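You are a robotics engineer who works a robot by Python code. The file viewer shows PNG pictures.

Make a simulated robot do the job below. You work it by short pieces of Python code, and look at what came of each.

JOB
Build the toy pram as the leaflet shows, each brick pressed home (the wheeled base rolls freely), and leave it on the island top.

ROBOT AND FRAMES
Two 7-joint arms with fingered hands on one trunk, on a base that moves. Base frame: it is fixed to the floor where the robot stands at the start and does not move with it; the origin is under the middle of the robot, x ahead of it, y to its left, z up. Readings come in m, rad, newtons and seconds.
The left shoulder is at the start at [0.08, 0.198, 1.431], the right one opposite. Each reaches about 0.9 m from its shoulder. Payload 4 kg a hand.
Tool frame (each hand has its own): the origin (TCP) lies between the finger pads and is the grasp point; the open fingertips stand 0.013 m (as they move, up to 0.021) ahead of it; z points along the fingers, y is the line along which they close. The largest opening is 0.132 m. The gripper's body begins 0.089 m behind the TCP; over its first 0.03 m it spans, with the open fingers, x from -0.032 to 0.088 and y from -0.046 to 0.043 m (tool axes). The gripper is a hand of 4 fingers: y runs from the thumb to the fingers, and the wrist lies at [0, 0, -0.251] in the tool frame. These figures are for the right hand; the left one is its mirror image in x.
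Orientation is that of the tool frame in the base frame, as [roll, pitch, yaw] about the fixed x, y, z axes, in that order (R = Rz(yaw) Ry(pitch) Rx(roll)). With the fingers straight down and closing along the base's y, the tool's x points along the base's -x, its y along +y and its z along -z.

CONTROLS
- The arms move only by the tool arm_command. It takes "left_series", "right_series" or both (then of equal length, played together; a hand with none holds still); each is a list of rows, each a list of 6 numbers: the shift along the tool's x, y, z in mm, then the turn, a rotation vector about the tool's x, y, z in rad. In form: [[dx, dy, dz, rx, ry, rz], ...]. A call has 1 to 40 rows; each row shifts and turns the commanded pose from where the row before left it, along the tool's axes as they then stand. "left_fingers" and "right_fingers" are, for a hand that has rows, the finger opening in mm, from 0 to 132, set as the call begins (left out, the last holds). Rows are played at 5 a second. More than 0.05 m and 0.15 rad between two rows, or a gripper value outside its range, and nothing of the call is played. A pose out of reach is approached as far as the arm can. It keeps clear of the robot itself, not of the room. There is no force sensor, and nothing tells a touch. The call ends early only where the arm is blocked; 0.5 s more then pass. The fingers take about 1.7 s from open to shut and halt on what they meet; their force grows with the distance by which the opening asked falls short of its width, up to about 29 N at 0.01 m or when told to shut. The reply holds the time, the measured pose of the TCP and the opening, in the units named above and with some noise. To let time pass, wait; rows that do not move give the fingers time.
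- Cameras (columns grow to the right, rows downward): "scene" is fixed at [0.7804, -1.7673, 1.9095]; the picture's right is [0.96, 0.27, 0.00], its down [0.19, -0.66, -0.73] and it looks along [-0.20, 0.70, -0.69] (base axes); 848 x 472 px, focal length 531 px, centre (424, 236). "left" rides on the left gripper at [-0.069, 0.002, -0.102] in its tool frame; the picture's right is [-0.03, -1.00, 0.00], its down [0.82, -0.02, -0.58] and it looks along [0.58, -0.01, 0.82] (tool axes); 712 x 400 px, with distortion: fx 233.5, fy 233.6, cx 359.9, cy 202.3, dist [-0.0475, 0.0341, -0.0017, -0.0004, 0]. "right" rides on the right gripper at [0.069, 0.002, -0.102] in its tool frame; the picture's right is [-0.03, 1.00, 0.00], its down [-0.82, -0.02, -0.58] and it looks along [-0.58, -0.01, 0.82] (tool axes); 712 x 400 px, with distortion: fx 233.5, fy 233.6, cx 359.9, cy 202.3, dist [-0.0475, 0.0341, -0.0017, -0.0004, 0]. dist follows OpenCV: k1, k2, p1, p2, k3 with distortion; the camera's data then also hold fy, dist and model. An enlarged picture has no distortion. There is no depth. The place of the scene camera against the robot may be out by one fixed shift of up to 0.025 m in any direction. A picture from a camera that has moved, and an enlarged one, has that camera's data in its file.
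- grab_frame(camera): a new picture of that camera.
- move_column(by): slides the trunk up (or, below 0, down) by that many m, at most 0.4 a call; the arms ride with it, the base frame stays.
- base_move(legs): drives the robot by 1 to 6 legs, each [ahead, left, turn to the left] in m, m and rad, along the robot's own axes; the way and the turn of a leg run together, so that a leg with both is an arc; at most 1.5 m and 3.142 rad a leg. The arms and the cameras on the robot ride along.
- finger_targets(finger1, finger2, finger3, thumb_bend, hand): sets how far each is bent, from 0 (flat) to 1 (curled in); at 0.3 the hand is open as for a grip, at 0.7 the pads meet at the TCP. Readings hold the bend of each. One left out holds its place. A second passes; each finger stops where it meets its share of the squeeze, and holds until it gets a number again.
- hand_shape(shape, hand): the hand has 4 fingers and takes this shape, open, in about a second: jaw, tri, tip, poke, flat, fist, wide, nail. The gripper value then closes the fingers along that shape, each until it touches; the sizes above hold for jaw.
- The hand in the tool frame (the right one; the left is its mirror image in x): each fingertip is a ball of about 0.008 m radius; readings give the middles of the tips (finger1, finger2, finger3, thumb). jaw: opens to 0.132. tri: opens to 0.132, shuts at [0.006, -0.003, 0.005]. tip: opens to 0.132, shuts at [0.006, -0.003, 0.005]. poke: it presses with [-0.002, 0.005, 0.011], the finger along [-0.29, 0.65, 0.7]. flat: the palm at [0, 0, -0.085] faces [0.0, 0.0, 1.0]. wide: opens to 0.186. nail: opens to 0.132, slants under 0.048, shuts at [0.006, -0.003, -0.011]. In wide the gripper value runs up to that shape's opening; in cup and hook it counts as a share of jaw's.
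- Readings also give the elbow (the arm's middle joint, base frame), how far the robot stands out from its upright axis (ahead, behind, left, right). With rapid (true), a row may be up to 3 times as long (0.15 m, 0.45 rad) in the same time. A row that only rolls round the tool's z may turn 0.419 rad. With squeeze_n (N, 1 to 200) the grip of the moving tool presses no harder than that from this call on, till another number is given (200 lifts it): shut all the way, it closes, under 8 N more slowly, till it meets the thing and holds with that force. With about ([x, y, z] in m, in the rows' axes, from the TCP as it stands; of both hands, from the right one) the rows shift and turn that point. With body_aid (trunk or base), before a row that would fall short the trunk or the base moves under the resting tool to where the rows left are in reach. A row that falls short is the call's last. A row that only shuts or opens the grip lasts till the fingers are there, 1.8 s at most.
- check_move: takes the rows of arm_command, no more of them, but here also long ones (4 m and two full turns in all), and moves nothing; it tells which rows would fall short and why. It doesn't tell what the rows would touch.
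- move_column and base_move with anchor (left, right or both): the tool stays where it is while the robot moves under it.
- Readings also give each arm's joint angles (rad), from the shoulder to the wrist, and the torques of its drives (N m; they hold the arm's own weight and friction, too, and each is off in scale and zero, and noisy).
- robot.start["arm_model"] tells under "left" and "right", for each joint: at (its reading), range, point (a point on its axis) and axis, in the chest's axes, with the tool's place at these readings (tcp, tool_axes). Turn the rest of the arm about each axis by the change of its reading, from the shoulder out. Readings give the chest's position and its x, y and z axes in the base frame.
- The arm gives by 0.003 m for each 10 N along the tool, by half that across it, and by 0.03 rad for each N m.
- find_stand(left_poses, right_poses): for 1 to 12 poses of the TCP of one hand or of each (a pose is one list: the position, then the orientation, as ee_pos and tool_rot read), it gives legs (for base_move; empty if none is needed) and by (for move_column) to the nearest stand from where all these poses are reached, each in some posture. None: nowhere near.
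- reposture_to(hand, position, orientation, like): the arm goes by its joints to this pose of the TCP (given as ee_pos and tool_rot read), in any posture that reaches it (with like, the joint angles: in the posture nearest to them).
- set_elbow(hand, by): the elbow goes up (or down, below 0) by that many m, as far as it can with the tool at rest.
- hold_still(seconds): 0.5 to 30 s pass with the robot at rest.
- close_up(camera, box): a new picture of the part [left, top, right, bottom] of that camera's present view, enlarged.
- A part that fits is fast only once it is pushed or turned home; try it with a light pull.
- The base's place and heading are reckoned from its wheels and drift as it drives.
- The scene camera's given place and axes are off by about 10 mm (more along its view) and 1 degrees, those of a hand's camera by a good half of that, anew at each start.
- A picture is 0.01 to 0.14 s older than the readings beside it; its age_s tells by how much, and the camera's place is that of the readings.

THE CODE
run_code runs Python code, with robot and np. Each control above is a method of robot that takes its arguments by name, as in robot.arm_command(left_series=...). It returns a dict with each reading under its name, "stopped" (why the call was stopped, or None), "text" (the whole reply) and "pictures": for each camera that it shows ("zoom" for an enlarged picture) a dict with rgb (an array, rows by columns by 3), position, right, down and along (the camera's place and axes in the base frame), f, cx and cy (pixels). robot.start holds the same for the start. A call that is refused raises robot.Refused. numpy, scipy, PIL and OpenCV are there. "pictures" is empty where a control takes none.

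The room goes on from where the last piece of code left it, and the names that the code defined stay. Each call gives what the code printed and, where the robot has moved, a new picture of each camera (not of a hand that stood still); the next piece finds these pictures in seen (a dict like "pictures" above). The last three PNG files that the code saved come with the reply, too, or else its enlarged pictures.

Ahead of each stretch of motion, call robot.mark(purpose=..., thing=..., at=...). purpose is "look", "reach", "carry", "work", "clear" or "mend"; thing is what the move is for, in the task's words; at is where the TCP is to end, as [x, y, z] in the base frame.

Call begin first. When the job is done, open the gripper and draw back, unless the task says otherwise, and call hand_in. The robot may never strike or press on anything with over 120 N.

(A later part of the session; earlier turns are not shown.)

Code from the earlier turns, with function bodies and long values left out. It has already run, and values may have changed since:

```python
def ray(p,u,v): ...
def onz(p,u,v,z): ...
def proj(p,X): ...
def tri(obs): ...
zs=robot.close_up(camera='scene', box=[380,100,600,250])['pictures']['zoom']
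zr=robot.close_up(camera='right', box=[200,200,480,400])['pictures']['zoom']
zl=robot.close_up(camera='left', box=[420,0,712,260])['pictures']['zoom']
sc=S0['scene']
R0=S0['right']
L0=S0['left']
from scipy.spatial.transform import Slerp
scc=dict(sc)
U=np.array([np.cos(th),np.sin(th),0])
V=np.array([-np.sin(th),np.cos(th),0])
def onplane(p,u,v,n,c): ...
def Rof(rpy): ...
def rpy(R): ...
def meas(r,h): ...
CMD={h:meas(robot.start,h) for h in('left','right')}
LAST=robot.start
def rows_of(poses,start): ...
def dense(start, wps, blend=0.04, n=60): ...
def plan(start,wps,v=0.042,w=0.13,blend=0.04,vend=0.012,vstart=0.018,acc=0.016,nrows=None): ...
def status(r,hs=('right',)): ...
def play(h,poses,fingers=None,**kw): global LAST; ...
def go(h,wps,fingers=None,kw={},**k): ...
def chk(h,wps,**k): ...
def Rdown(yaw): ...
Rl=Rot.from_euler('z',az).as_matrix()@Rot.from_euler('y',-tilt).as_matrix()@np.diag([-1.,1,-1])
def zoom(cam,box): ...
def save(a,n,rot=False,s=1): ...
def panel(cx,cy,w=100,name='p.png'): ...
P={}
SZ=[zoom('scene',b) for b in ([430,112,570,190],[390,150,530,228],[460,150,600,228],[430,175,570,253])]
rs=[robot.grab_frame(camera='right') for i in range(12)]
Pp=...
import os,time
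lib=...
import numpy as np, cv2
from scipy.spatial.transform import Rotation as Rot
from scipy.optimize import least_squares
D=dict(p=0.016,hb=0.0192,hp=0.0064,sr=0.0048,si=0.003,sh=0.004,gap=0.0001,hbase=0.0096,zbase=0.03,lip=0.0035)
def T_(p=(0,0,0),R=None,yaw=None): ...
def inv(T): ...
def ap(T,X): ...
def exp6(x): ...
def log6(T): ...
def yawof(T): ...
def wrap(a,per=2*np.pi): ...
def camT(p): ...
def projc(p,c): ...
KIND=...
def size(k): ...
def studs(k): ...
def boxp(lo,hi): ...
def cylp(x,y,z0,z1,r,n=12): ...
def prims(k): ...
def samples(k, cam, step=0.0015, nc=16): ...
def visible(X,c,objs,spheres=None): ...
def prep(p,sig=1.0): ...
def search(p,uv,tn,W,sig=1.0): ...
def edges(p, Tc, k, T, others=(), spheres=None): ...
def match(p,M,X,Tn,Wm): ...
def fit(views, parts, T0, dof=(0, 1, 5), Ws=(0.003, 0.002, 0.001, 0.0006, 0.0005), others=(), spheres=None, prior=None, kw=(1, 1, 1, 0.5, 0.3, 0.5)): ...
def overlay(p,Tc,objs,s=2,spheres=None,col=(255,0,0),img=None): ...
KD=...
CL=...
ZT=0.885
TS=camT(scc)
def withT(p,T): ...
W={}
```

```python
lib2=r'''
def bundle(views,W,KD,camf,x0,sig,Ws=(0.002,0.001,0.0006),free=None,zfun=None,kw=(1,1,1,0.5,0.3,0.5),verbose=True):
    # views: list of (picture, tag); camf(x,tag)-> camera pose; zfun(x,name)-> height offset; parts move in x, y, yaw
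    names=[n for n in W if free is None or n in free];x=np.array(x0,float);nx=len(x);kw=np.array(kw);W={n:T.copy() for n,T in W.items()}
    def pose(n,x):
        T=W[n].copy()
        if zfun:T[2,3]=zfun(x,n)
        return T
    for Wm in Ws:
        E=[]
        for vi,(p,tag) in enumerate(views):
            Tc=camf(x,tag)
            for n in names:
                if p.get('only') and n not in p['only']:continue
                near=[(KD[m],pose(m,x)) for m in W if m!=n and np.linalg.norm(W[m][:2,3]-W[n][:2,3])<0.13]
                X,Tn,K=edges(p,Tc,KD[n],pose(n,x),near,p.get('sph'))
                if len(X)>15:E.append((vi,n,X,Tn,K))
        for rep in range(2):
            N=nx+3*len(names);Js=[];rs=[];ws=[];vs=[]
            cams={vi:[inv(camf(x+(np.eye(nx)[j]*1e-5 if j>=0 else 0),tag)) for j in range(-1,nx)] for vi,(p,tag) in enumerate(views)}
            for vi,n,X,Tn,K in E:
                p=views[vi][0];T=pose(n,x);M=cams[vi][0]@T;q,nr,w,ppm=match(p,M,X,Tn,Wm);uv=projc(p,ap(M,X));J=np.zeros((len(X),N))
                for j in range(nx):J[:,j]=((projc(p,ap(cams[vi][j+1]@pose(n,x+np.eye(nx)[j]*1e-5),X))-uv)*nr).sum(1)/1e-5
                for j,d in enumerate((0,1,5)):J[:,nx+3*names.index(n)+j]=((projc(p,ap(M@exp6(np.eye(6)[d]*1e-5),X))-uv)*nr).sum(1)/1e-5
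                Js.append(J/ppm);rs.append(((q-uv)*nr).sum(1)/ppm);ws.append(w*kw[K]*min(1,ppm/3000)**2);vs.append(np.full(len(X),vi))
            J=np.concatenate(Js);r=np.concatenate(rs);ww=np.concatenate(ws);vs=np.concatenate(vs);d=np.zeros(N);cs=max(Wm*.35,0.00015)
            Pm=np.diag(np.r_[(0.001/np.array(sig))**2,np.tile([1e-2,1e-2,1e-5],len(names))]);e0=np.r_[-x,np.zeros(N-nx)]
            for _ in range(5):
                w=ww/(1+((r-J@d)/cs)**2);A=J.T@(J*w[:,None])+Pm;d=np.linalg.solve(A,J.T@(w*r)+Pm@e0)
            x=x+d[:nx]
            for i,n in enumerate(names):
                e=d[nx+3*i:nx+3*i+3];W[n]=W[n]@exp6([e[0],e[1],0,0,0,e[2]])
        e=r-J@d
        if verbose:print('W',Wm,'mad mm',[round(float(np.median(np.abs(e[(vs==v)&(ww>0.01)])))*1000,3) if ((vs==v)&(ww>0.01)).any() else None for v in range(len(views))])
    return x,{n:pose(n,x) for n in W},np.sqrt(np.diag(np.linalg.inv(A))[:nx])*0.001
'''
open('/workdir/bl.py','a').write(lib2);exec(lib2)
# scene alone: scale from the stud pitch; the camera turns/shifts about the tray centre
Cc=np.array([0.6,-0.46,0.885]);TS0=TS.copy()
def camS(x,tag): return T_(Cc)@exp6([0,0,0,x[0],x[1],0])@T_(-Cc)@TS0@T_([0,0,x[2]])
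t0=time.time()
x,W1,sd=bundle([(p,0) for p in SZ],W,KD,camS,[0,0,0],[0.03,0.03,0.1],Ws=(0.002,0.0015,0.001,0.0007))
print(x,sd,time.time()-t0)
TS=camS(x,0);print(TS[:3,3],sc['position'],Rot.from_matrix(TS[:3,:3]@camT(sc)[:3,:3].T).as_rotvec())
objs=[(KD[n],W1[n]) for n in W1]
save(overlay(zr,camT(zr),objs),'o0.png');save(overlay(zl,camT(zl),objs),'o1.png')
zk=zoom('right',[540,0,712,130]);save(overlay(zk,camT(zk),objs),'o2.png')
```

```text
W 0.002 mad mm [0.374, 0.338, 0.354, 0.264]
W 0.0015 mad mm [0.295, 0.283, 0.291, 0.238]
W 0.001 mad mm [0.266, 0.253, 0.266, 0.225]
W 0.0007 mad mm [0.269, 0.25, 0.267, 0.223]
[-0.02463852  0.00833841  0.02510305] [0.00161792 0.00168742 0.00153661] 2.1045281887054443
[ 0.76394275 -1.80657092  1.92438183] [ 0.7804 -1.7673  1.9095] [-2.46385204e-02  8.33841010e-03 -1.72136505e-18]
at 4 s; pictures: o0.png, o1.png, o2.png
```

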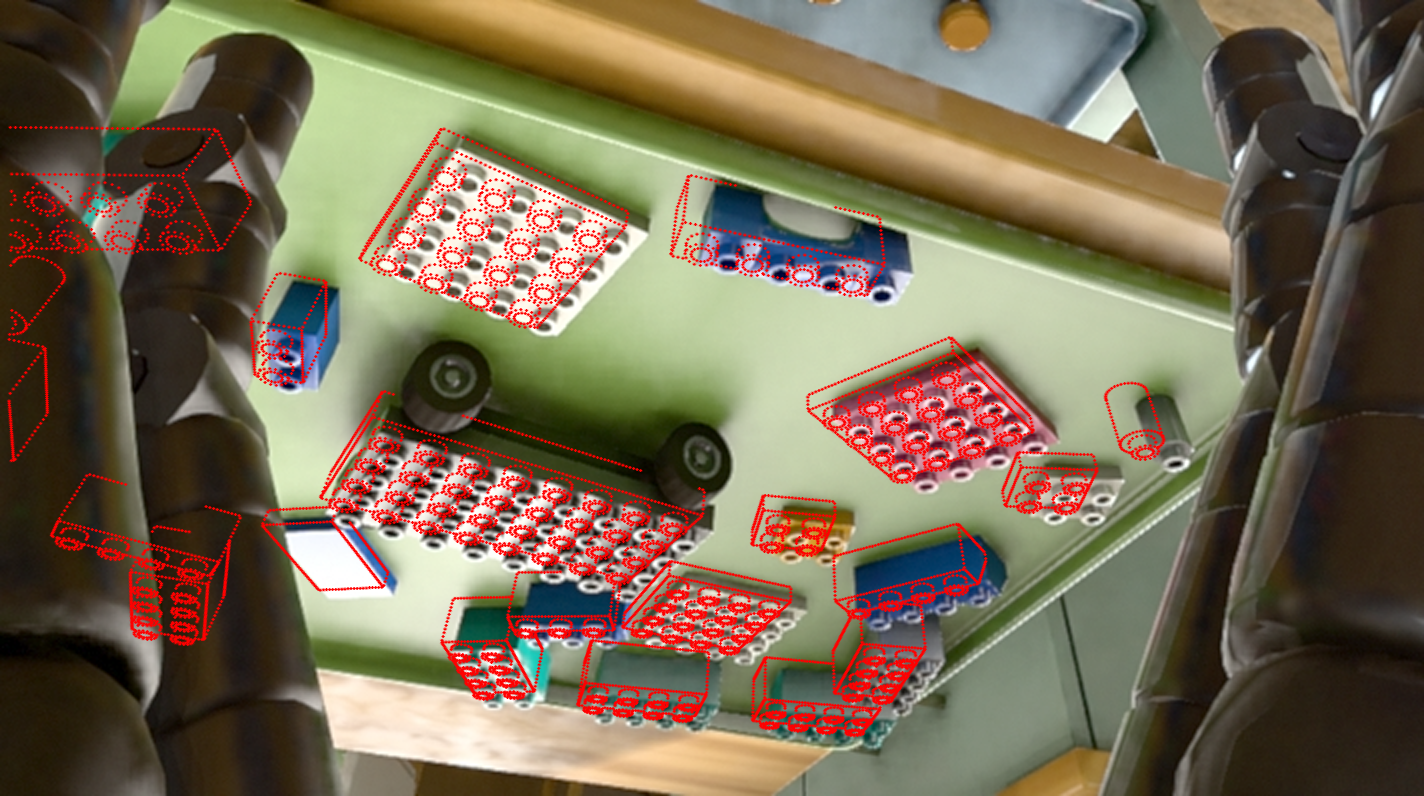

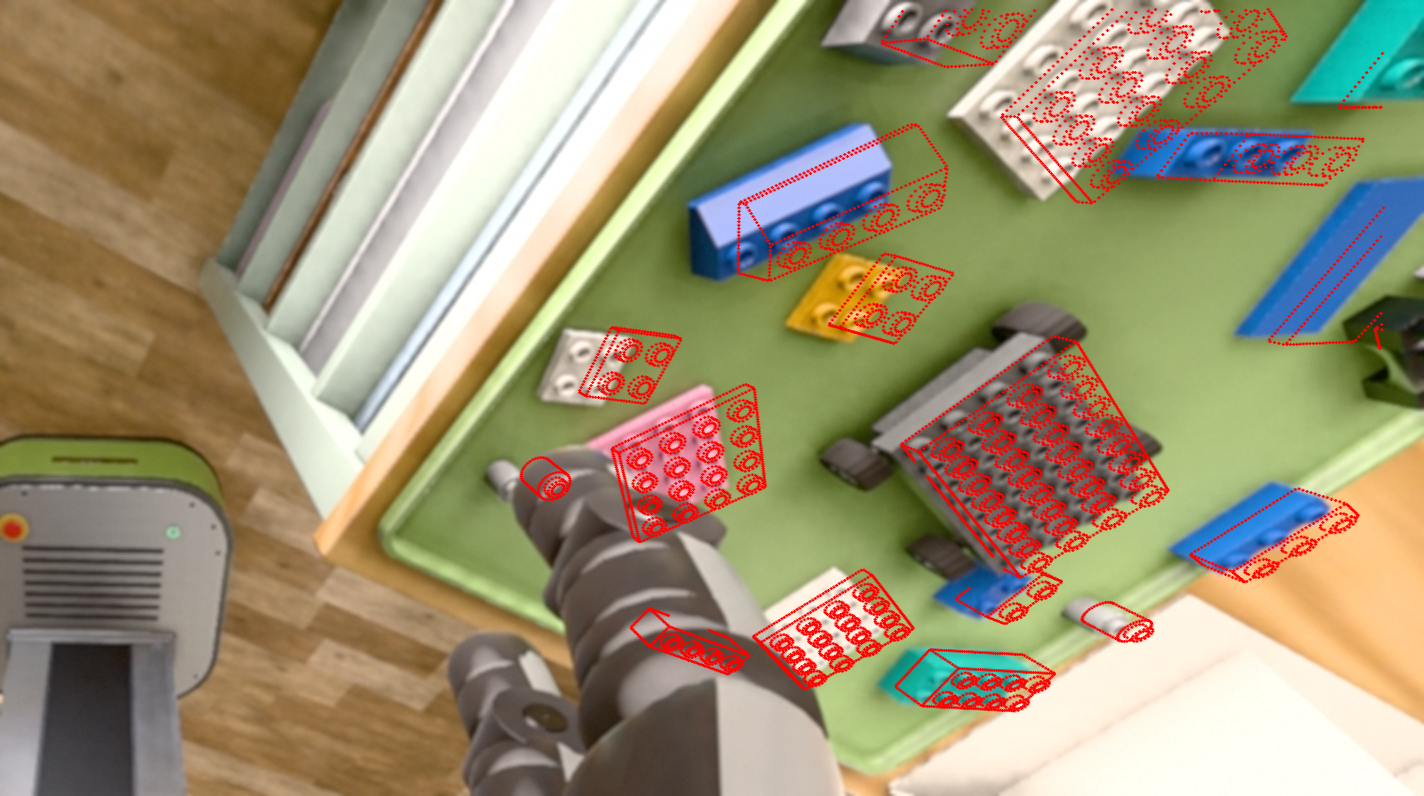

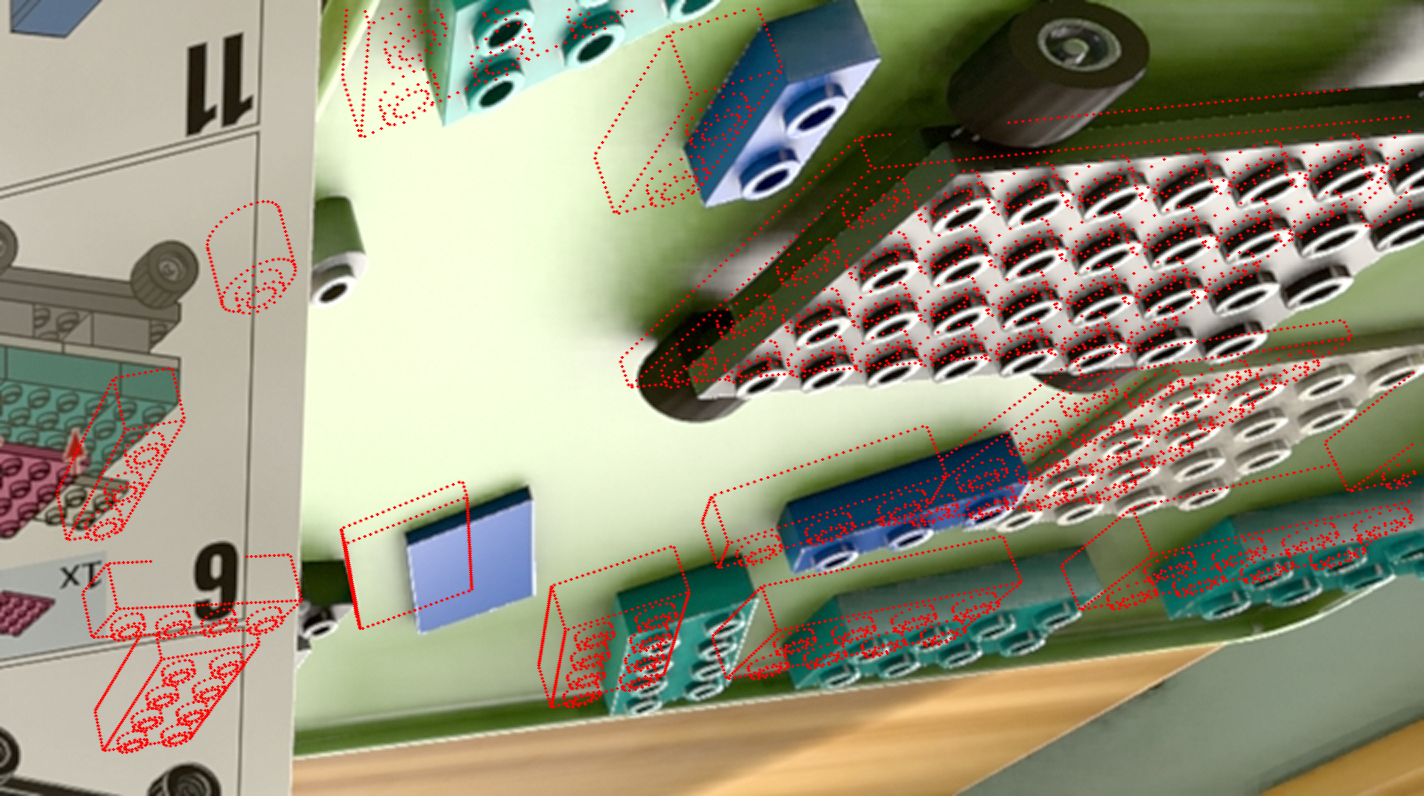

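```python
pairs=[(zr,'right',[((853,286),(884,294)),((1143,443),(1176,462)),((275,376),(289,382)),((523,318),(546,325)),((903,476),(927,485)),((1067,508),(1093,516)),((808,545),(827,556)),((514,692),(528,702))]),
(zl,'left',[((794,256),(742,254)),((930,197),(876,194)),((628,352),(580,353)),((1340,519),(1310,513)),((1256,160),(1206,154)),((900,280),(851,276))]),
(zk,'right',[((253,295),(335,290)),((672,193),(771,179)),((406,103),(496,92)),((872,197),(962,213)),((266,622),(320,627)),((760,553),(836,557))])]
AS=np.concatenate([ap(W1[n],studs(KD[n])) for n in W1])
obs=[]
for p,h,pp in pairs:
    uv=projc(p,ap(inv(camT(p)),AS))*2+0.5
    for a,b in pp:
        i=np.argmin(np.linalg.norm(uv-a,axis=1));obs.append((p,h,AS[i],np.array(b)/2-.25))
def G(x): return T_(Cc)@exp6([x[0],x[1],x[2],0,0,x[3]])@T_(-Cc)
def res(x):
    r=[]
    for p,h,X,q in obs:
        Tc=camT(p)@exp6(x[4:10] if h=='right' else x[10:16]);r+=list((projc(p,ap(inv(Tc)@G(x),X[None]))[0]-q)/1.0)
    return np.r_[r,x[4:]/np.tile([.004]*3+[.008]*3,2)]
s=least_squares(res,np.zeros(16),loss='soft_l1',x_scale=0.01);print(s.x.round(4));print(res(s.x)[:-12].round(1))
W2={n:G(s.x)@T for n,T in W1.items()};TS1=G(s.x)@TS;z2=W2['pink'][2,3]
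zr['only']=['w44a','barch','b12','base','pink','w22','round1','orange','slope','w44b','b13a','teal2','teal3','tile']
zl['only']=['slope','w22','orange','base','b13a','b13b','w44b','tile','teal4','round2']
zk['only']=['teal4','b12','base','tile','b13a','teal3','teal2','w44b']
xs=s.x.copy()
def cf(x,tag):
    if tag[0]=='s':return T_(Cc)@exp6(x[0:6])@T_(-Cc)@TS1
    return tag[1]@exp6(xs[4:10]+x[6:12] if tag[0]=='right' else xs[10:16]+x[12:18])
def zf(x,n): return z2+x[18]+(D['zbase']-D['hbase']+x[19] if n=='base' else 0)
views=[(p,('s',)) for p in SZ]+[(zr,('right',camT(zr))),(zk,('right',camT(zk))),(zl,('left',camT(zl)))]
x,W3,sd=bundle(views,W2,KD,cf,np.zeros(20),[.03]*6+[.003]*3+[.006]*3+[.003]*3+[.006]*3+[.02,.005],Ws=(0.003,0.002,0.0015,0.001,0.0007),zfun=zf)
print('scene',x[:6].round(4));print('right mount',(xs[4:10]+x[6:12]).round(4),sd[6:12].round(4));print('left mount',(xs[10:16]+x[12:18]).round(4));print('ztray',z2+x[18],sd[18],'base top',D['zbase']+x[19])
objs=[(KD[n],W3[n]) for n in W3]
save(overlay(zk,cf(x,views[5][1]),objs),'o2.png')
```

```text
[ 0.0021  0.016   0.0045  0.0136  0.0017  0.002   0.003  -0.0028  0.0061
 -0.0126  0.0068  0.001  -0.0017  0.0007  0.0033  0.0042]
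[-0.2 -0.4  0.1 -0.2  0.8  0.8 -0.6 -0.2 -0.2 -0.5 -0.3  0.2  0.4  0.9
  0.2 -0.3  0.   0.2 -1.6  0.5  0.7 -0.4 -0.3  0.4  0.2 -2.3  0.7  0.4
 -0.9  0.6 -0.8  0.3  0.5 -0.   7.  -5.2  0.9 -0.1 -1.5  0.7]
W 0.003 mad mm [0.36, 0.329, 0.346, 0.294, 0.652, 0.56, 0.859]
W 0.002 mad mm [0.307, 0.293, 0.294, 0.261, 0.562, 0.5, 0.606]
W 0.0015 mad mm [0.287, 0.276, 0.283, 0.242, 0.526, 0.44, 0.629]
W 0.001 mad mm [0.272, 0.257, 0.266, 0.221, 0.525, 0.402, 0.642]
W 0.0007 mad mm [0.27, 0.252, 0.262, 0.215, 0.537, 0.4, 0.656]
scene [-0.0002  0.002  -0.0035  0.0026 -0.0008  0.0009]
right mount [ 0.0022  0.0012  0.0045 -0.0004  0.0067 -0.0152] [0.0013 0.0012 0.001  0.0007 0.0013 0.0006]
left mount [ 0.0049  0.0003 -0.0014  0.0023  0.0009  0.0013]
ztray 0.8871627378721352 0.0014958858978422987 base top 0.029849211492905404
at 4 s; pictures: o2.png
```

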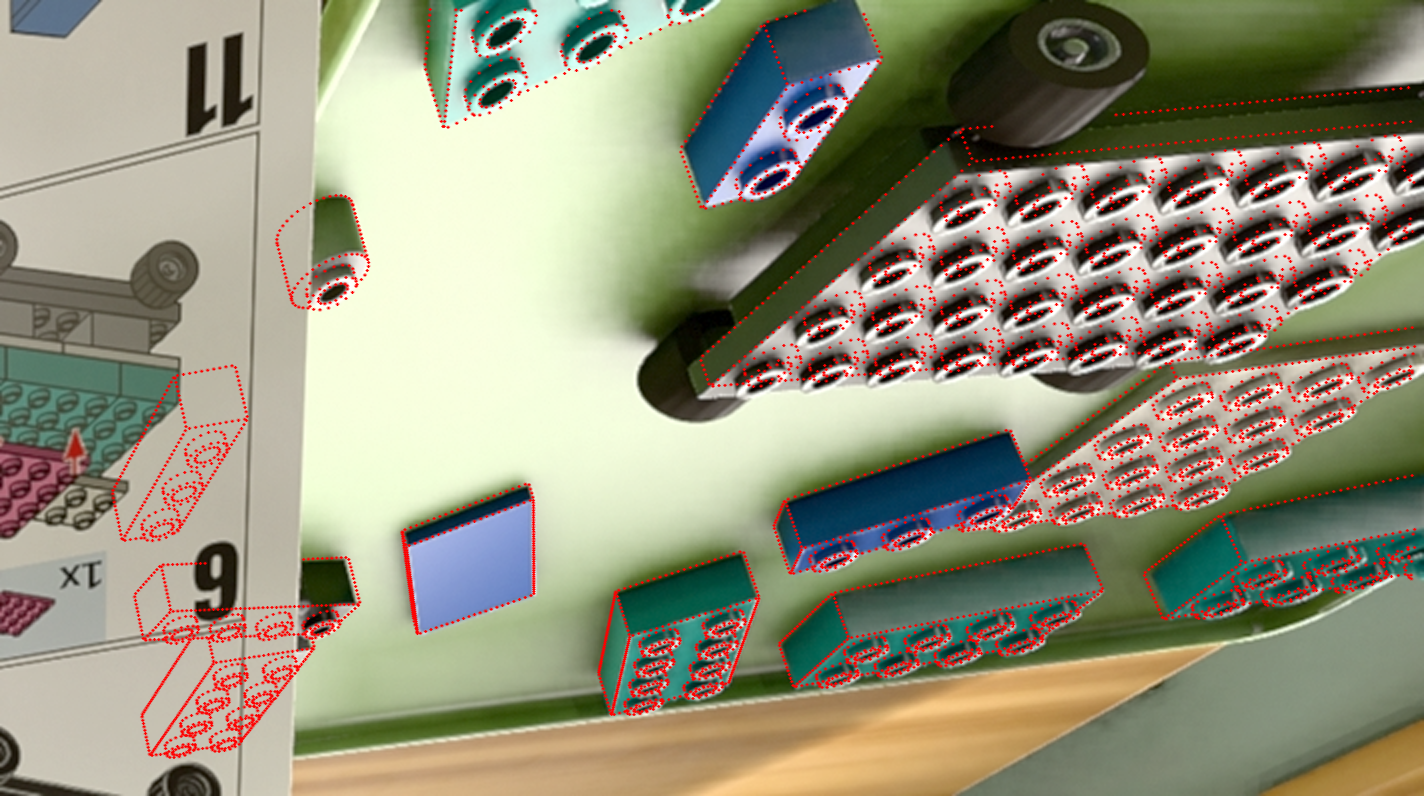

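```python
XB=x.copy();W=W3;ZT=z2+x[18];TS=cf(x,('s',));MOUNT={'right':xs[4:10]+x[6:12],'left':xs[10:16]+x[12:18]}
# orthophoto at rim height from the scene picture
def ortho(p,Tc,z,u0=0.42,u1=1.02,v0=-0.5,v1=0.14,r=0.0006):
    uu,vv=np.meshgrid(np.arange(u1,u0,-r),np.arange(v1,v0,-r),indexing='ij')
    X=uu[...,None]*U+vv[...,None]*V+[0,0,z];q=projc(p,ap(inv(Tc),X.reshape(-1,3))).reshape(*uu.shape,2).astype(np.float32)
    f=lambda X:np.c_[(v1-np.atleast_2d(X)@V)/r,(u1-np.atleast_2d(X)@U)/r]
    return cv2.remap(p['rgb'],q[...,0],q[...,1],cv2.INTER_CUBIC),f
a,f=ortho(zs,TS,ZT+0.01)
for n,T in W.items():
    L,Wd,H=size(KD[n]);c=ap(T,np.array([[-L,-Wd,0],[L,-Wd,0],[L,Wd,0],[-L,Wd,0]])/2)
    cv2.polylines(a,[f(c).round().astype(np.int32)],True,(255,0,0),1);cv2.putText(a,n,tuple(f(T[:3,3])[0].astype(int)+[-20,0]),0,0.5,(255,255,0),2)
    print(n,T[:2,3].round(4),'uv',round(T[:3,3]@U,3),round(T[:3,3]@V,3),'yaw',round(np.degrees(yawof(T)),1))
for u in np.arange(0.45,1.01,0.05):cv2.putText(a,'-%.2f'%u,(0,int(f(u*U)[0,1])+4),0,0.45,(255,255,255),1)
for v in np.arange(-0.45,0.12,0.05):cv2.putText(a,'|%.2f'%v,(int(f(v*V)[0,0])-2,14),0,0.45,(255,255,255),1)
save(a,'top.png')
AM=robot.start['arm_model']
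def fk(h,q,all=False):
    m=AM[h];T=np.eye(4);pts=[]
    for i in range(7):
        pts.append(ap(T,np.array(m['point'][i])))
        ax=np.array(m['axis'][i]);ax=ax/np.linalg.norm(ax);T=T@T_(m['point'][i])@T_(R=Rot.from_rotvec(ax*(q[i]-m['at'][i])).as_matrix())@T_(-np.array(m['point'][i]))
    Tt=T@T_(m['tcp'],np.array(m['tool_axes']).T)
    return (Tt,np.array(pts)) if all else Tt
def chest(r): return T_(r['chest position'],np.array(r['chest axes']).T)
print(chest(LAST)@fk('right',LAST['right_joint angles']),LAST['right_ee_pos'],LAST['right_joint angles'],LAST['chest position'],LAST['robot x, y, heading'])
L0c=withT(L0,camT(L0)@exp6(MOUNT['left']))
for z in (0.05,0.1,0.2,0.25,0.3):print(z,onz(L0c,352,143,z).round(3),onz(L0c,352,157,z).round(3),onz(L0c,308,190,z).round(3),onz(L0c,398,190,z).round(3))
```

```text
round1 [ 0.5243 -0.2371] uv 0.575 0.027 yaw 0.5
w22 [ 0.5824 -0.259 ] uv 0.637 0.034 yaw -4.4
pink [ 0.5308 -0.3168] uv 0.617 -0.041 yaw 34.7
barch [ 0.4201 -0.3709] uv 0.543 -0.14 yaw 71.1
slope [ 0.6546 -0.3134] uv 0.726 0.018 yaw 118.6
grey1 [ 0.7374 -0.3255] uv 0.805 0.045 yaw -11.1
teal1 [ 0.7959 -0.3574] uv 0.871 0.043 yaw 76.3
orange [ 0.6175 -0.3682] uv 0.717 -0.048 yaw -10.8
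w44b [ 0.7023 -0.4127] uv 0.813 -0.049 yaw 63.5
base [ 0.5467 -0.4734] uv 0.702 -0.174 yaw 57.4
b12 [ 0.4648 -0.5405] uv 0.66 -0.271 yaw -17.1
b13a [ 0.6779 -0.4783] uv 0.821 -0.118 yaw 90.2
teal2 [ 0.7727 -0.4503] uv 0.893 -0.05 yaw 75.0
w44a [ 0.426  -0.4643] uv 0.59 -0.22 yaw 54.3
teal4 [ 0.3959 -0.5718] uv 0.612 -0.33 yaw 89.0
round2 [ 0.4456 -0.6248] uv 0.681 -0.354 yaw 0.5
b13b [ 0.5065 -0.6607] uv 0.751 -0.359 yaw -24.8
tile [ 0.6391 -0.5834] uv 0.834 -0.23 yaw 4.8
karch [ 0.6019 -0.6469] uv 0.83 -0.303 yaw 54.8
grey2 [ 0.6578 -0.6559] uv 0.884 -0.286 yaw -22.6
teal3 [ 0.729  -0.5224] uv 0.887 -0.134 yaw 2.1
[[-0.60418951  0.61599294  0.50548451  0.11692478]
 [ 0.47120926  0.7877514  -0.39676486 -0.7534245 ]
 [-0.64259985 -0.00153423 -0.76621271  1.19743164]
 [ 0.          0.          0.          1.        ]] [0.1191, -0.7518, 1.1965] [1.766, 0.312, 0.716, 1.297, 2.866, 2.417, -0.108] [0.0021, -0.0052, 1.4239] [-0.0024, 0.0025, -0.001]
0.05 [0.218 0.008 0.05 ] [0.137 0.007 0.05 ] [-0.085  0.273  0.05 ] [-0.071 -0.273  0.05 ]
0.1 [0.237 0.006 0.1  ] [0.16  0.006 0.1  ] [-0.053  0.261  0.1  ] [-0.04  -0.262  0.1  ]
0.2 [0.275 0.004 0.2  ] [0.205 0.004 0.2  ] [0.011 0.236 0.2  ] [ 0.022 -0.241  0.2  ]
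0.25 [0.295 0.003 0.25 ] [0.227 0.002 0.25 ] [0.042 0.224 0.25 ] [ 0.054 -0.231  0.25 ]
0.3 [0.314 0.001 0.3  ] [0.25  0.001 0.3  ] [0.074 0.211 0.3  ] [ 0.085 -0.221  0.3  ]
at 4 s; pictures: top.png
```

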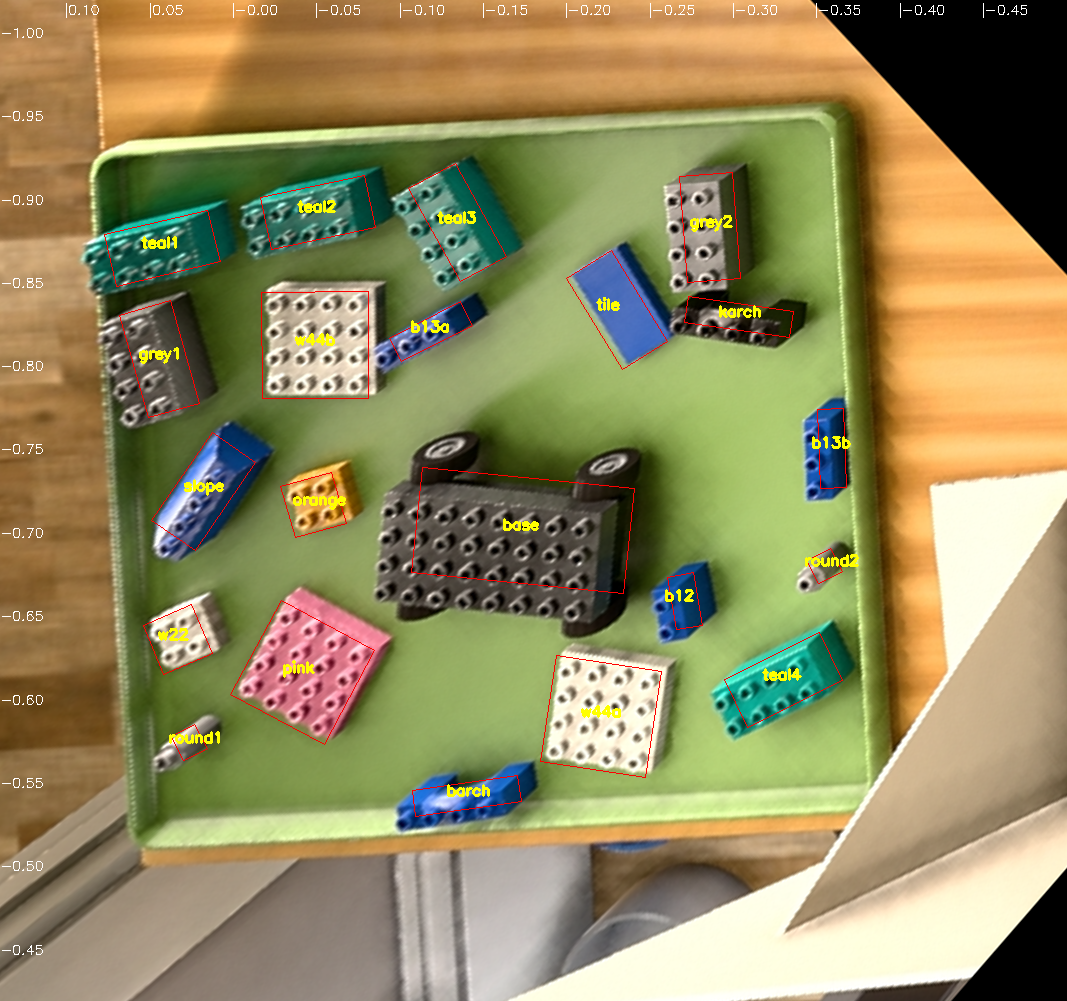

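```python
th=np.radians(-23.8); U=np.array([np.cos(th),np.sin(th),0]); V=np.array([-np.sin(th),np.cos(th),0])
def ik(h,Tt,q0,wq=1e-3):
    lo,hi=np.array(AM[h]['range']).T;q0=np.clip(q0,lo+0.031,hi-0.031)
    def f(q):
        e=log6(inv(Tt)@fk(h,q));return np.r_[e[:3],e[3:]*0.3,wq*(q-q0)]
    s=least_squares(f,q0,bounds=(lo+0.03,hi-0.03),max_nfev=60);return s.x,np.linalg.norm(s.fun[:6])
q0=np.array(robot.start['right_joint angles'])
for (bx,by,hd,dz) in [(0.16,-0.07,0,-0.1),(0.16,-0.07,0,-0.18),(0.16,-0.07,0.3,-0.12)]:
    Ch=T_([bx,by,1.43+dz],yaw=hd);print('stand',bx,by,hd,dz)
    for n,z in [('teal1',.906),('teal2',.906),('grey2',.906),('barch',.906),('barch',1.03),('round1',.906),('teal4',.906),('base',.94),('base',1.08)]:
        q,e=ik('right',inv(Ch)@T_([*W[n][:2,3],z],Rdown(th)),q0);_,pts=fk('right',q,True);el=ap(Ch,pts[3])
        print('  ',n,z,round(e,4),q.round(2),'elbow uvz',round(el@U,2),round(el@V,2),round(el[2],2))
a,f=ortho(zs,TS,ZT-0.003)
for nm,px in dict(corner=(539,77),edge=(0,447)).items():
    X=onz(withT(SZ[0],TS),px[0]/2,px[1]/2,ZT-0.003);print(nm,X.round(3),X@U,X@V)
scc=withT(sc,TS)
for n,(u,v) in dict(isl_left=(250,275),isl_front=(431,421),isl_right=(637,190),st_a=(275,268),st_b=(325,303),st_c=(429,213)).items():
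    X=onz(scc,u,v,ZT-0.003);print(n,X.round(3),round(X@U,3),round(X@V,3))
vc=onz(scc,429,213,ZT)@V;TL=onplane(scc,415,131,V,vc);print('leaflet top corner',TL,TL@U,TL@V)
```

```text
stand 0.16 -0.07 0 -0.1
   teal1 0.906 0.0 [0.16 0.67 0.24 0.87 2.34 2.24 1.02] elbow uvz 0.58 -0.08 1.13
   teal2 0.906 0.0 [0.33 0.67 0.25 0.86 2.34 2.24 0.85] elbow uvz 0.58 -0.13 1.13
   grey2 0.906 0.0 [0.75 0.71 0.24 0.81 2.37 2.2  0.46] elbow uvz 0.58 -0.23 1.13
   barch 0.906 0.0 [ 0.52 -0.8   0.85  2.    1.87  2.83  0.2 ] elbow uvz 0.25 -0.14 1.05
   barch 1.03 0.0509 [ 0.52 -1.12  1.41  1.86  1.87  2.83  0.2 ] elbow uvz 0.26 -0.14 1.11
   round1 0.906 0.0 [-0.1  -0.59  0.96  1.68  1.87  2.83  0.82] elbow uvz 0.33 -0.15 1.05
   teal4 0.906 0.0 [ 1.09 -0.4   0.97  1.47  1.94  2.76 -0.31] elbow uvz 0.37 -0.18 1.05
   base 0.94 0.0 [ 0.59 -0.37  1.16  1.26  1.87  2.83  0.13] elbow uvz 0.41 -0.16 1.08
   base 1.08 0.0579 [ 0.59 -0.47  1.63  1.01  1.87  2.83  0.13] elbow uvz 0.42 -0.16 1.15
stand 0.16 -0.07 0 -0.18
   teal1 0.906 0.0 [0.16 0.71 0.32 0.95 2.06 2.62 0.74] elbow uvz 0.59 -0.08 1.07
   teal2 0.906 0.0 [0.33 0.7  0.34 0.93 2.07 2.61 0.58] elbow uvz 0.6 -0.12 1.07
   grey2 0.906 0.0 [0.75 0.72 0.35 0.87 2.12 2.55 0.22] elbow uvz 0.59 -0.24 1.08
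   barch 0.906 0.0187 [ 0.52 -1.12  1.37  1.83  1.87  2.83  0.2 ] elbow uvz 0.25 -0.14 1.02
   barch 1.03 0.1063 [ 0.52 -1.12  1.63  1.73  1.87  2.83  0.2 ] elbow uvz 0.29 -0.14 1.05
   round1 0.906 0.0022 [-0.1  -0.93  1.63  1.36  1.87  2.83  0.82] elbow uvz 0.33 -0.15 1.04
   teal4 0.906 0.0 [ 1.09 -0.64  1.59  1.1   1.87  2.83 -0.38] elbow uvz 0.37 -0.18 1.05
   base 0.94 0.0139 [ 0.59 -0.5   1.63  0.95  1.87  2.83  0.13] elbow uvz 0.41 -0.16 1.06
   base 1.08 0.1139 [ 0.59 -0.38  1.63  1.03  1.87  2.83  0.13] elbow uvz 0.43 -0.17 1.08
stand 0.16 -0.07 0.3 -0.12
   teal1 0.906 0.0 [0.54 0.44 0.41 1.1  2.11 2.56 0.71] elbow uvz 0.58 -0.06 1.08
   teal2 0.906 0.0 [0.72 0.47 0.4  1.06 2.14 2.52 0.57] elbow uvz 0.59 -0.1 1.08
   grey2 0.906 0.0 [1.16 0.62 0.34 0.9  2.26 2.36 0.25] elbow uvz 0.59 -0.21 1.11
   barch 0.906 0.0 [ 1.12 -0.97  0.98  2.04  1.87  2.83 -0.1 ] elbow uvz 0.27 -0.06 1.05
   barch 1.03 0.0723 [ 1.12 -1.12  1.19  2.15  1.87  2.83 -0.1 ] elbow uvz 0.27 -0.06 1.07
   round1 0.906 0.0 [ 0.31 -0.88  1.11  1.82  1.87  2.83  0.71] elbow uvz 0.31 -0.12 1.05
   teal4 0.906 0.0 [ 1.57 -0.43  1.13  1.35  1.92  2.78 -0.51] elbow uvz 0.4 -0.15 1.05
   base 0.94 0.0 [ 1.05 -0.55  1.38  1.21  1.87  2.83 -0.04] elbow uvz 0.42 -0.12 1.08
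   base 1.08 0.0788 [ 1.05 -0.65  1.63  1.25  1.87  2.83 -0.04] elbow uvz 0.42 -0.12 1.11
corner [ 0.469 -0.16   0.884] 0.4939336140281583 0.043063902758142064
edge [ 0.368 -0.382  0.884] 0.491182847868913 -0.20137305775095693
isl_left [ 0.074 -1.047  0.884] 0.49 -0.928
isl_front [ 0.638 -1.299  0.884] 1.108 -0.931
isl_right [ 1.031 -0.417  0.884] 1.112 0.034
st_a [ 0.125 -1.007  0.884] 0.521 -0.871
st_b [ 0.301 -1.078  0.884] 0.71 -0.865
st_c [ 0.455 -0.689  0.884] 0.694 -0.447
leaflet top corner [ 0.41427267 -0.67385699  1.1478236 ] 0.6509746018594618 -0.4493741776535641
at 4 s; pictures: none, as the robot has not moved
```

```python
R0c=withT(R0,camT(R0)@exp6(MOUNT['right']))
X,e=tri([(L0c,326,173),(R0c,538,13)]);print(X,e);X2,e=tri([(L0c,379,174),(R0c,446,17)]);print(X2,e)
zb=X2[2]
for uv in [(352,157),(330,157),(316,160),(309,168),(308,185),(310,210),(397,185),(395,168),(388,160)]:print(uv,onz(L0c,*uv,zb).round(3))
for uv in [(480,51),(440,50),(425,43),(416,25),(413,5),(520,50),(545,41),(565,22),(579,0)]:print('R',uv,onz(R0c,*uv,zb).round(3))
print('island foot',onz(L0c,389,92,0.0).round(3),onz(L0c,389,92,0.0)@U,onz(L0c,389,92,0.0)@V)
save(L0['rgb'][60:260,260:480],'b.png',s=4)
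```

```text
[0.14547518 0.1245456  0.25339891] [0.0026, 0.0026]
[ 0.1476977  -0.12951591  0.25676934] [0.0024, 0.0024]
(352, 157) [0.23  0.002 0.257]
(330, 157) [0.228 0.103 0.257]
(316, 160) [0.212 0.168 0.257]
(309, 168) [0.17  0.205 0.257]
(308, 185) [0.076 0.219 0.257]
(310, 210) [-0.079  0.225  0.257]
(397, 185) [ 0.087 -0.221  0.257]
(395, 168) [ 0.18  -0.201  0.257]
(388, 160) [ 0.22  -0.164  0.257]
R (480, 51) [ 0.23  -0.013  0.257]
R (440, 50) [ 0.226 -0.134  0.257]
R (425, 43) [ 0.209 -0.181  0.257]
R (416, 25) [ 0.166 -0.213  0.257]
R (413, 5) [ 0.123 -0.227  0.257]
R (520, 50) [0.229 0.106 0.257]
R (545, 41) [0.21  0.17  0.257]
R (565, 22) [0.17  0.203 0.257]
R (579, 0) [0.128 0.213 0.257]
island foot [ 0.466 -0.172  0.   ] 0.49572034849325747 0.030479493400180455
at 4 s; pictures: b.png
```

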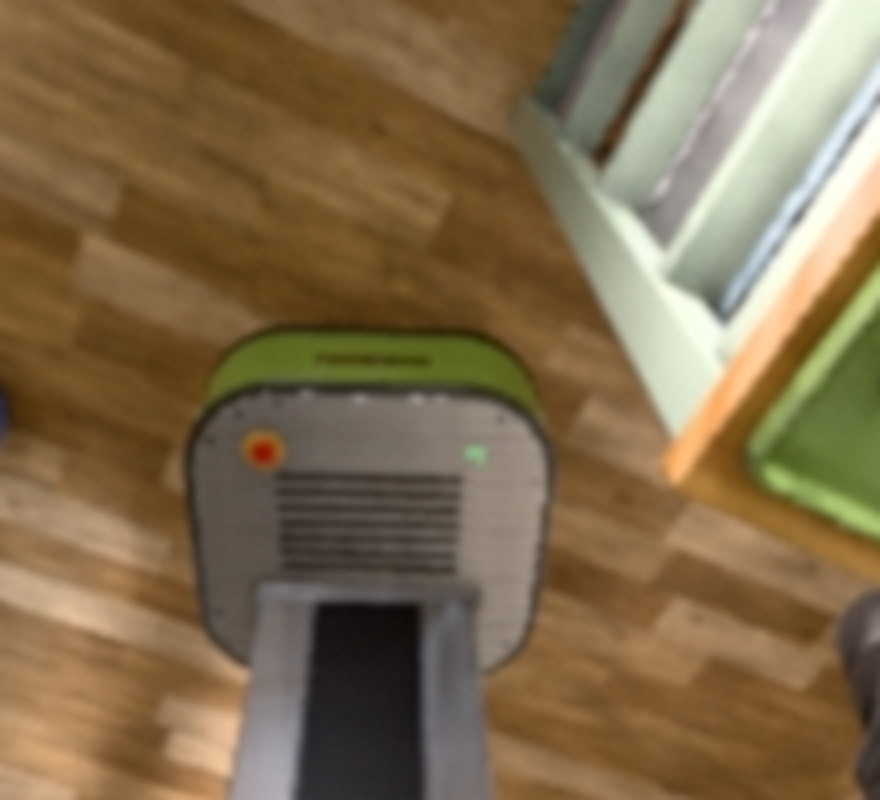

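```python
sh=0.168*U-0.01*V;print(sh)
pA=np.array([0.556,-0.57,1.05])
robot.mark(purpose='reach',thing='first grey 2x4 brick',at=pA.tolist())
via=0.45*U-0.43*V+[0,0,1.125]
Rm=Slerp([0,1],Rot.from_matrix([Rl,Rdown(th)]))(0.62).as_matrix()
r=go('right',[(via,Rm),(pA-sh,Rdown(th))],blend=0.1)
r0=r
r=robot.base_move(legs=[[float(sh[0]),float(sh[1]),0.0]]);print(r['text']);LAST=r
```

```text
[ 0.14967777 -0.07694521  0.        ]
right t 6.5 pos [ 0.4056 -0.4902  1.0497] err mm [-0.7  2.9 -0.3] rot err [0.0019 0.0057 0.0028] open 0.1321 stop None
time_s: 8.6
left_ee_pos: [0.7625, -0.0979, 1.1455]
left_tool_rot: [3.138, -0.002, -3.141]
left_opening: 0.1318
left_shape: jaw
left_bend: [0.3, 0.3, 0.3, 0.3]
left_fingertips: [[-0.0176, 0.0742, 0.0056], [0.0181, 0.0744, 0.0035], [0.0183, -0.0732, 0.006], [-0.0185, -0.074, 0.0053]]
left_joint angles: [-0.393, 0.686, 0.646, 0.695, 1.957, 2.74, -2.363]
left_joint torques: [1.19, 20.45, 12.45, 6.75, 0.17, 0.24, -0.04]
left_elbow: [0.4935, 0.0137, 1.2992]
right_ee_pos: [0.5607, -0.5662, 1.0516]
right_tool_rot: [-3.141, -0.007, 2.73]
right_opening: 0.1321
right_shape: jaw
right_bend: [0.3, 0.3, 0.3, 0.3]
right_fingertips: [[0.0179, 0.0747, 0.0052], [-0.0181, 0.0742, 0.0053], [-0.018, -0.0744, 0.0046], [0.018, -0.074, 0.0054]]
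right_joint angles: [0.731, -0.138, 1.199, 0.922, 2.054, 2.627, 0.164]
right_joint torques: [0.64, 11.03, 12.5, 6.3, -0.18, 0.12, 0.08]
right_elbow: [0.3382, -0.3681, 1.2191]
trunk travel left (down, up): [-0.842, -0.002]
robot x, y, heading: [0.1551, -0.0788, 0.004]
stands out: [0.705, 0.275, 0.283, 0.577]
chest position: [0.1592, -0.0791, 1.4326]
chest axes: [[1.0, 0.0005, -0.0042], [-0.0005, 1.0, 0.0023], [0.0042, -0.0023, 1.0]]
at 9 s; pictures: scene, right, left
```

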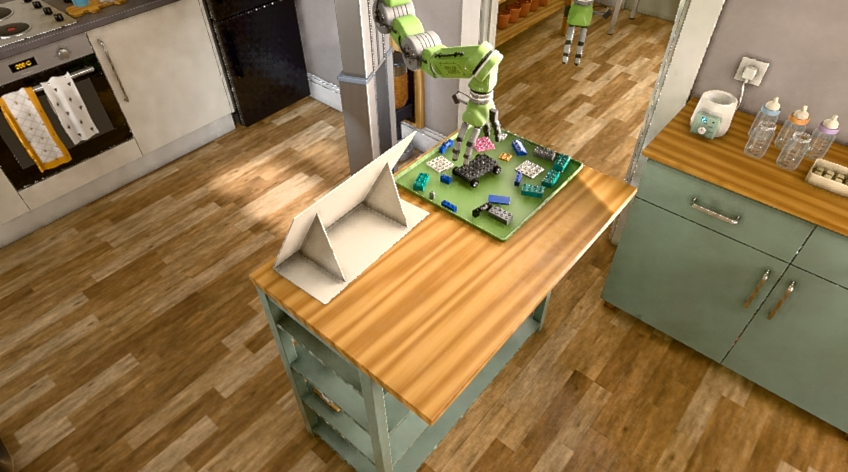

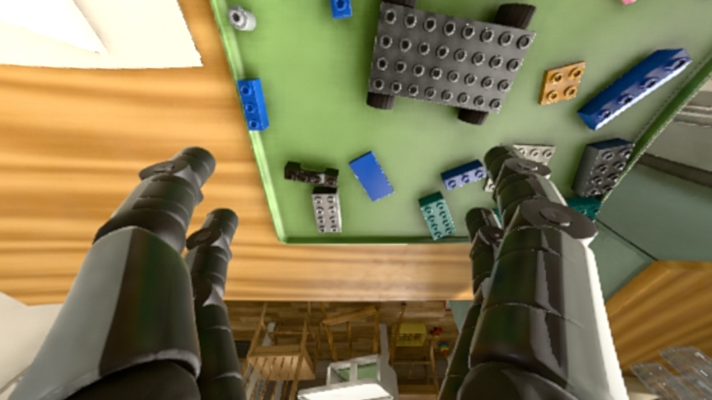

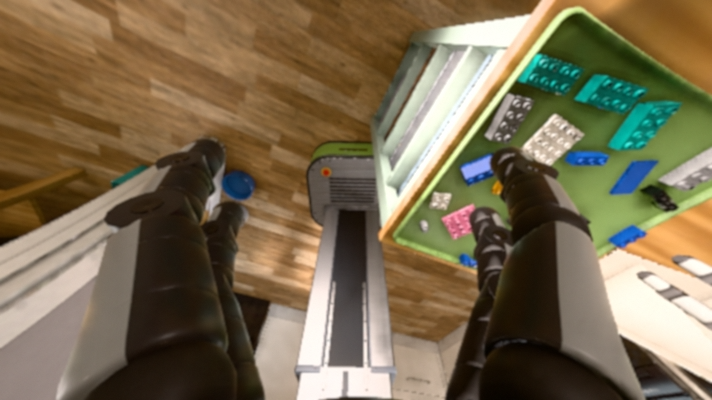

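```python
CMD['right']=meas(LAST,'right');CMD['left']=meas(LAST,'left')
def TC(p,h='right'): return camT(p)@exp6(MOUNT[h])
def shot(cam,full,Tc,X,minw=119,pad=1.25):
    uv=projc(full,ap(inv(Tc),np.atleast_2d(X)));lo=uv.min(0);hi=uv.max(0);h,w=full['rgb'].shape[:2]
    bw=max(minw,(hi[0]-lo[0])*pad,(hi[1]-lo[1])*pad*w/h);bw=min(bw,w);bh=bw*h/w;c=(lo+hi)/2
    x0=np.clip(c[0]-bw/2,0,w-bw);y0=np.clip(c[1]-bh/2,0,h-bh)
    return zoom(cam,[x0,y0,x0+bw,y0+bh])
def corners(k,T):
    L,Wd,H=size(k);return ap(T,np.array([[a*L/2,b*Wd/2,c*(H+.004)] for a in(-1,1) for b in(-1,1) for c in(0,1)]))
F1=seen['right'];FL1=seen['left']
Z1={}
for g in (['base'],['grey2','karch'],['tile'],['teal3','b13a'],['orange'],['slope'],['grey1'],['b13b'],['round2']):
    Z1[g[0]]=shot('right',F1,TC(F1),np.concatenate([corners(KD[n],W[n]) for n in g]));Z1[g[0]]['only']=g
objs=[(KD[n],W[n]) for n in W]
save(overlay(Z1['base'],TC(Z1['base']),objs),'o0.png');save(overlay(Z1['grey2'],TC(Z1['grey2']),objs),'o1.png')
save(Z1['grey1'],'o2.png',s=1.5)
print({k:v for k,v in Z1['grey2'].items() if k!='rgb'})
```

```text
{'position': array([ 0.4989, -0.5365,  1.1543]), 'right': array([ 4.234e-01,  9.059e-01, -2.000e-04]), 'down': array([ 0.7423, -0.3468,  0.5732]), 'along': array([ 0.5192, -0.2429, -0.8194]), 'f': 996.4, 'cx': 567.0, 'cy': 221.4, 'age_s': 0.031, 'only': ['grey2', 'karch']}
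at 9 s; pictures: o0.png, o1.png, o2.png
```

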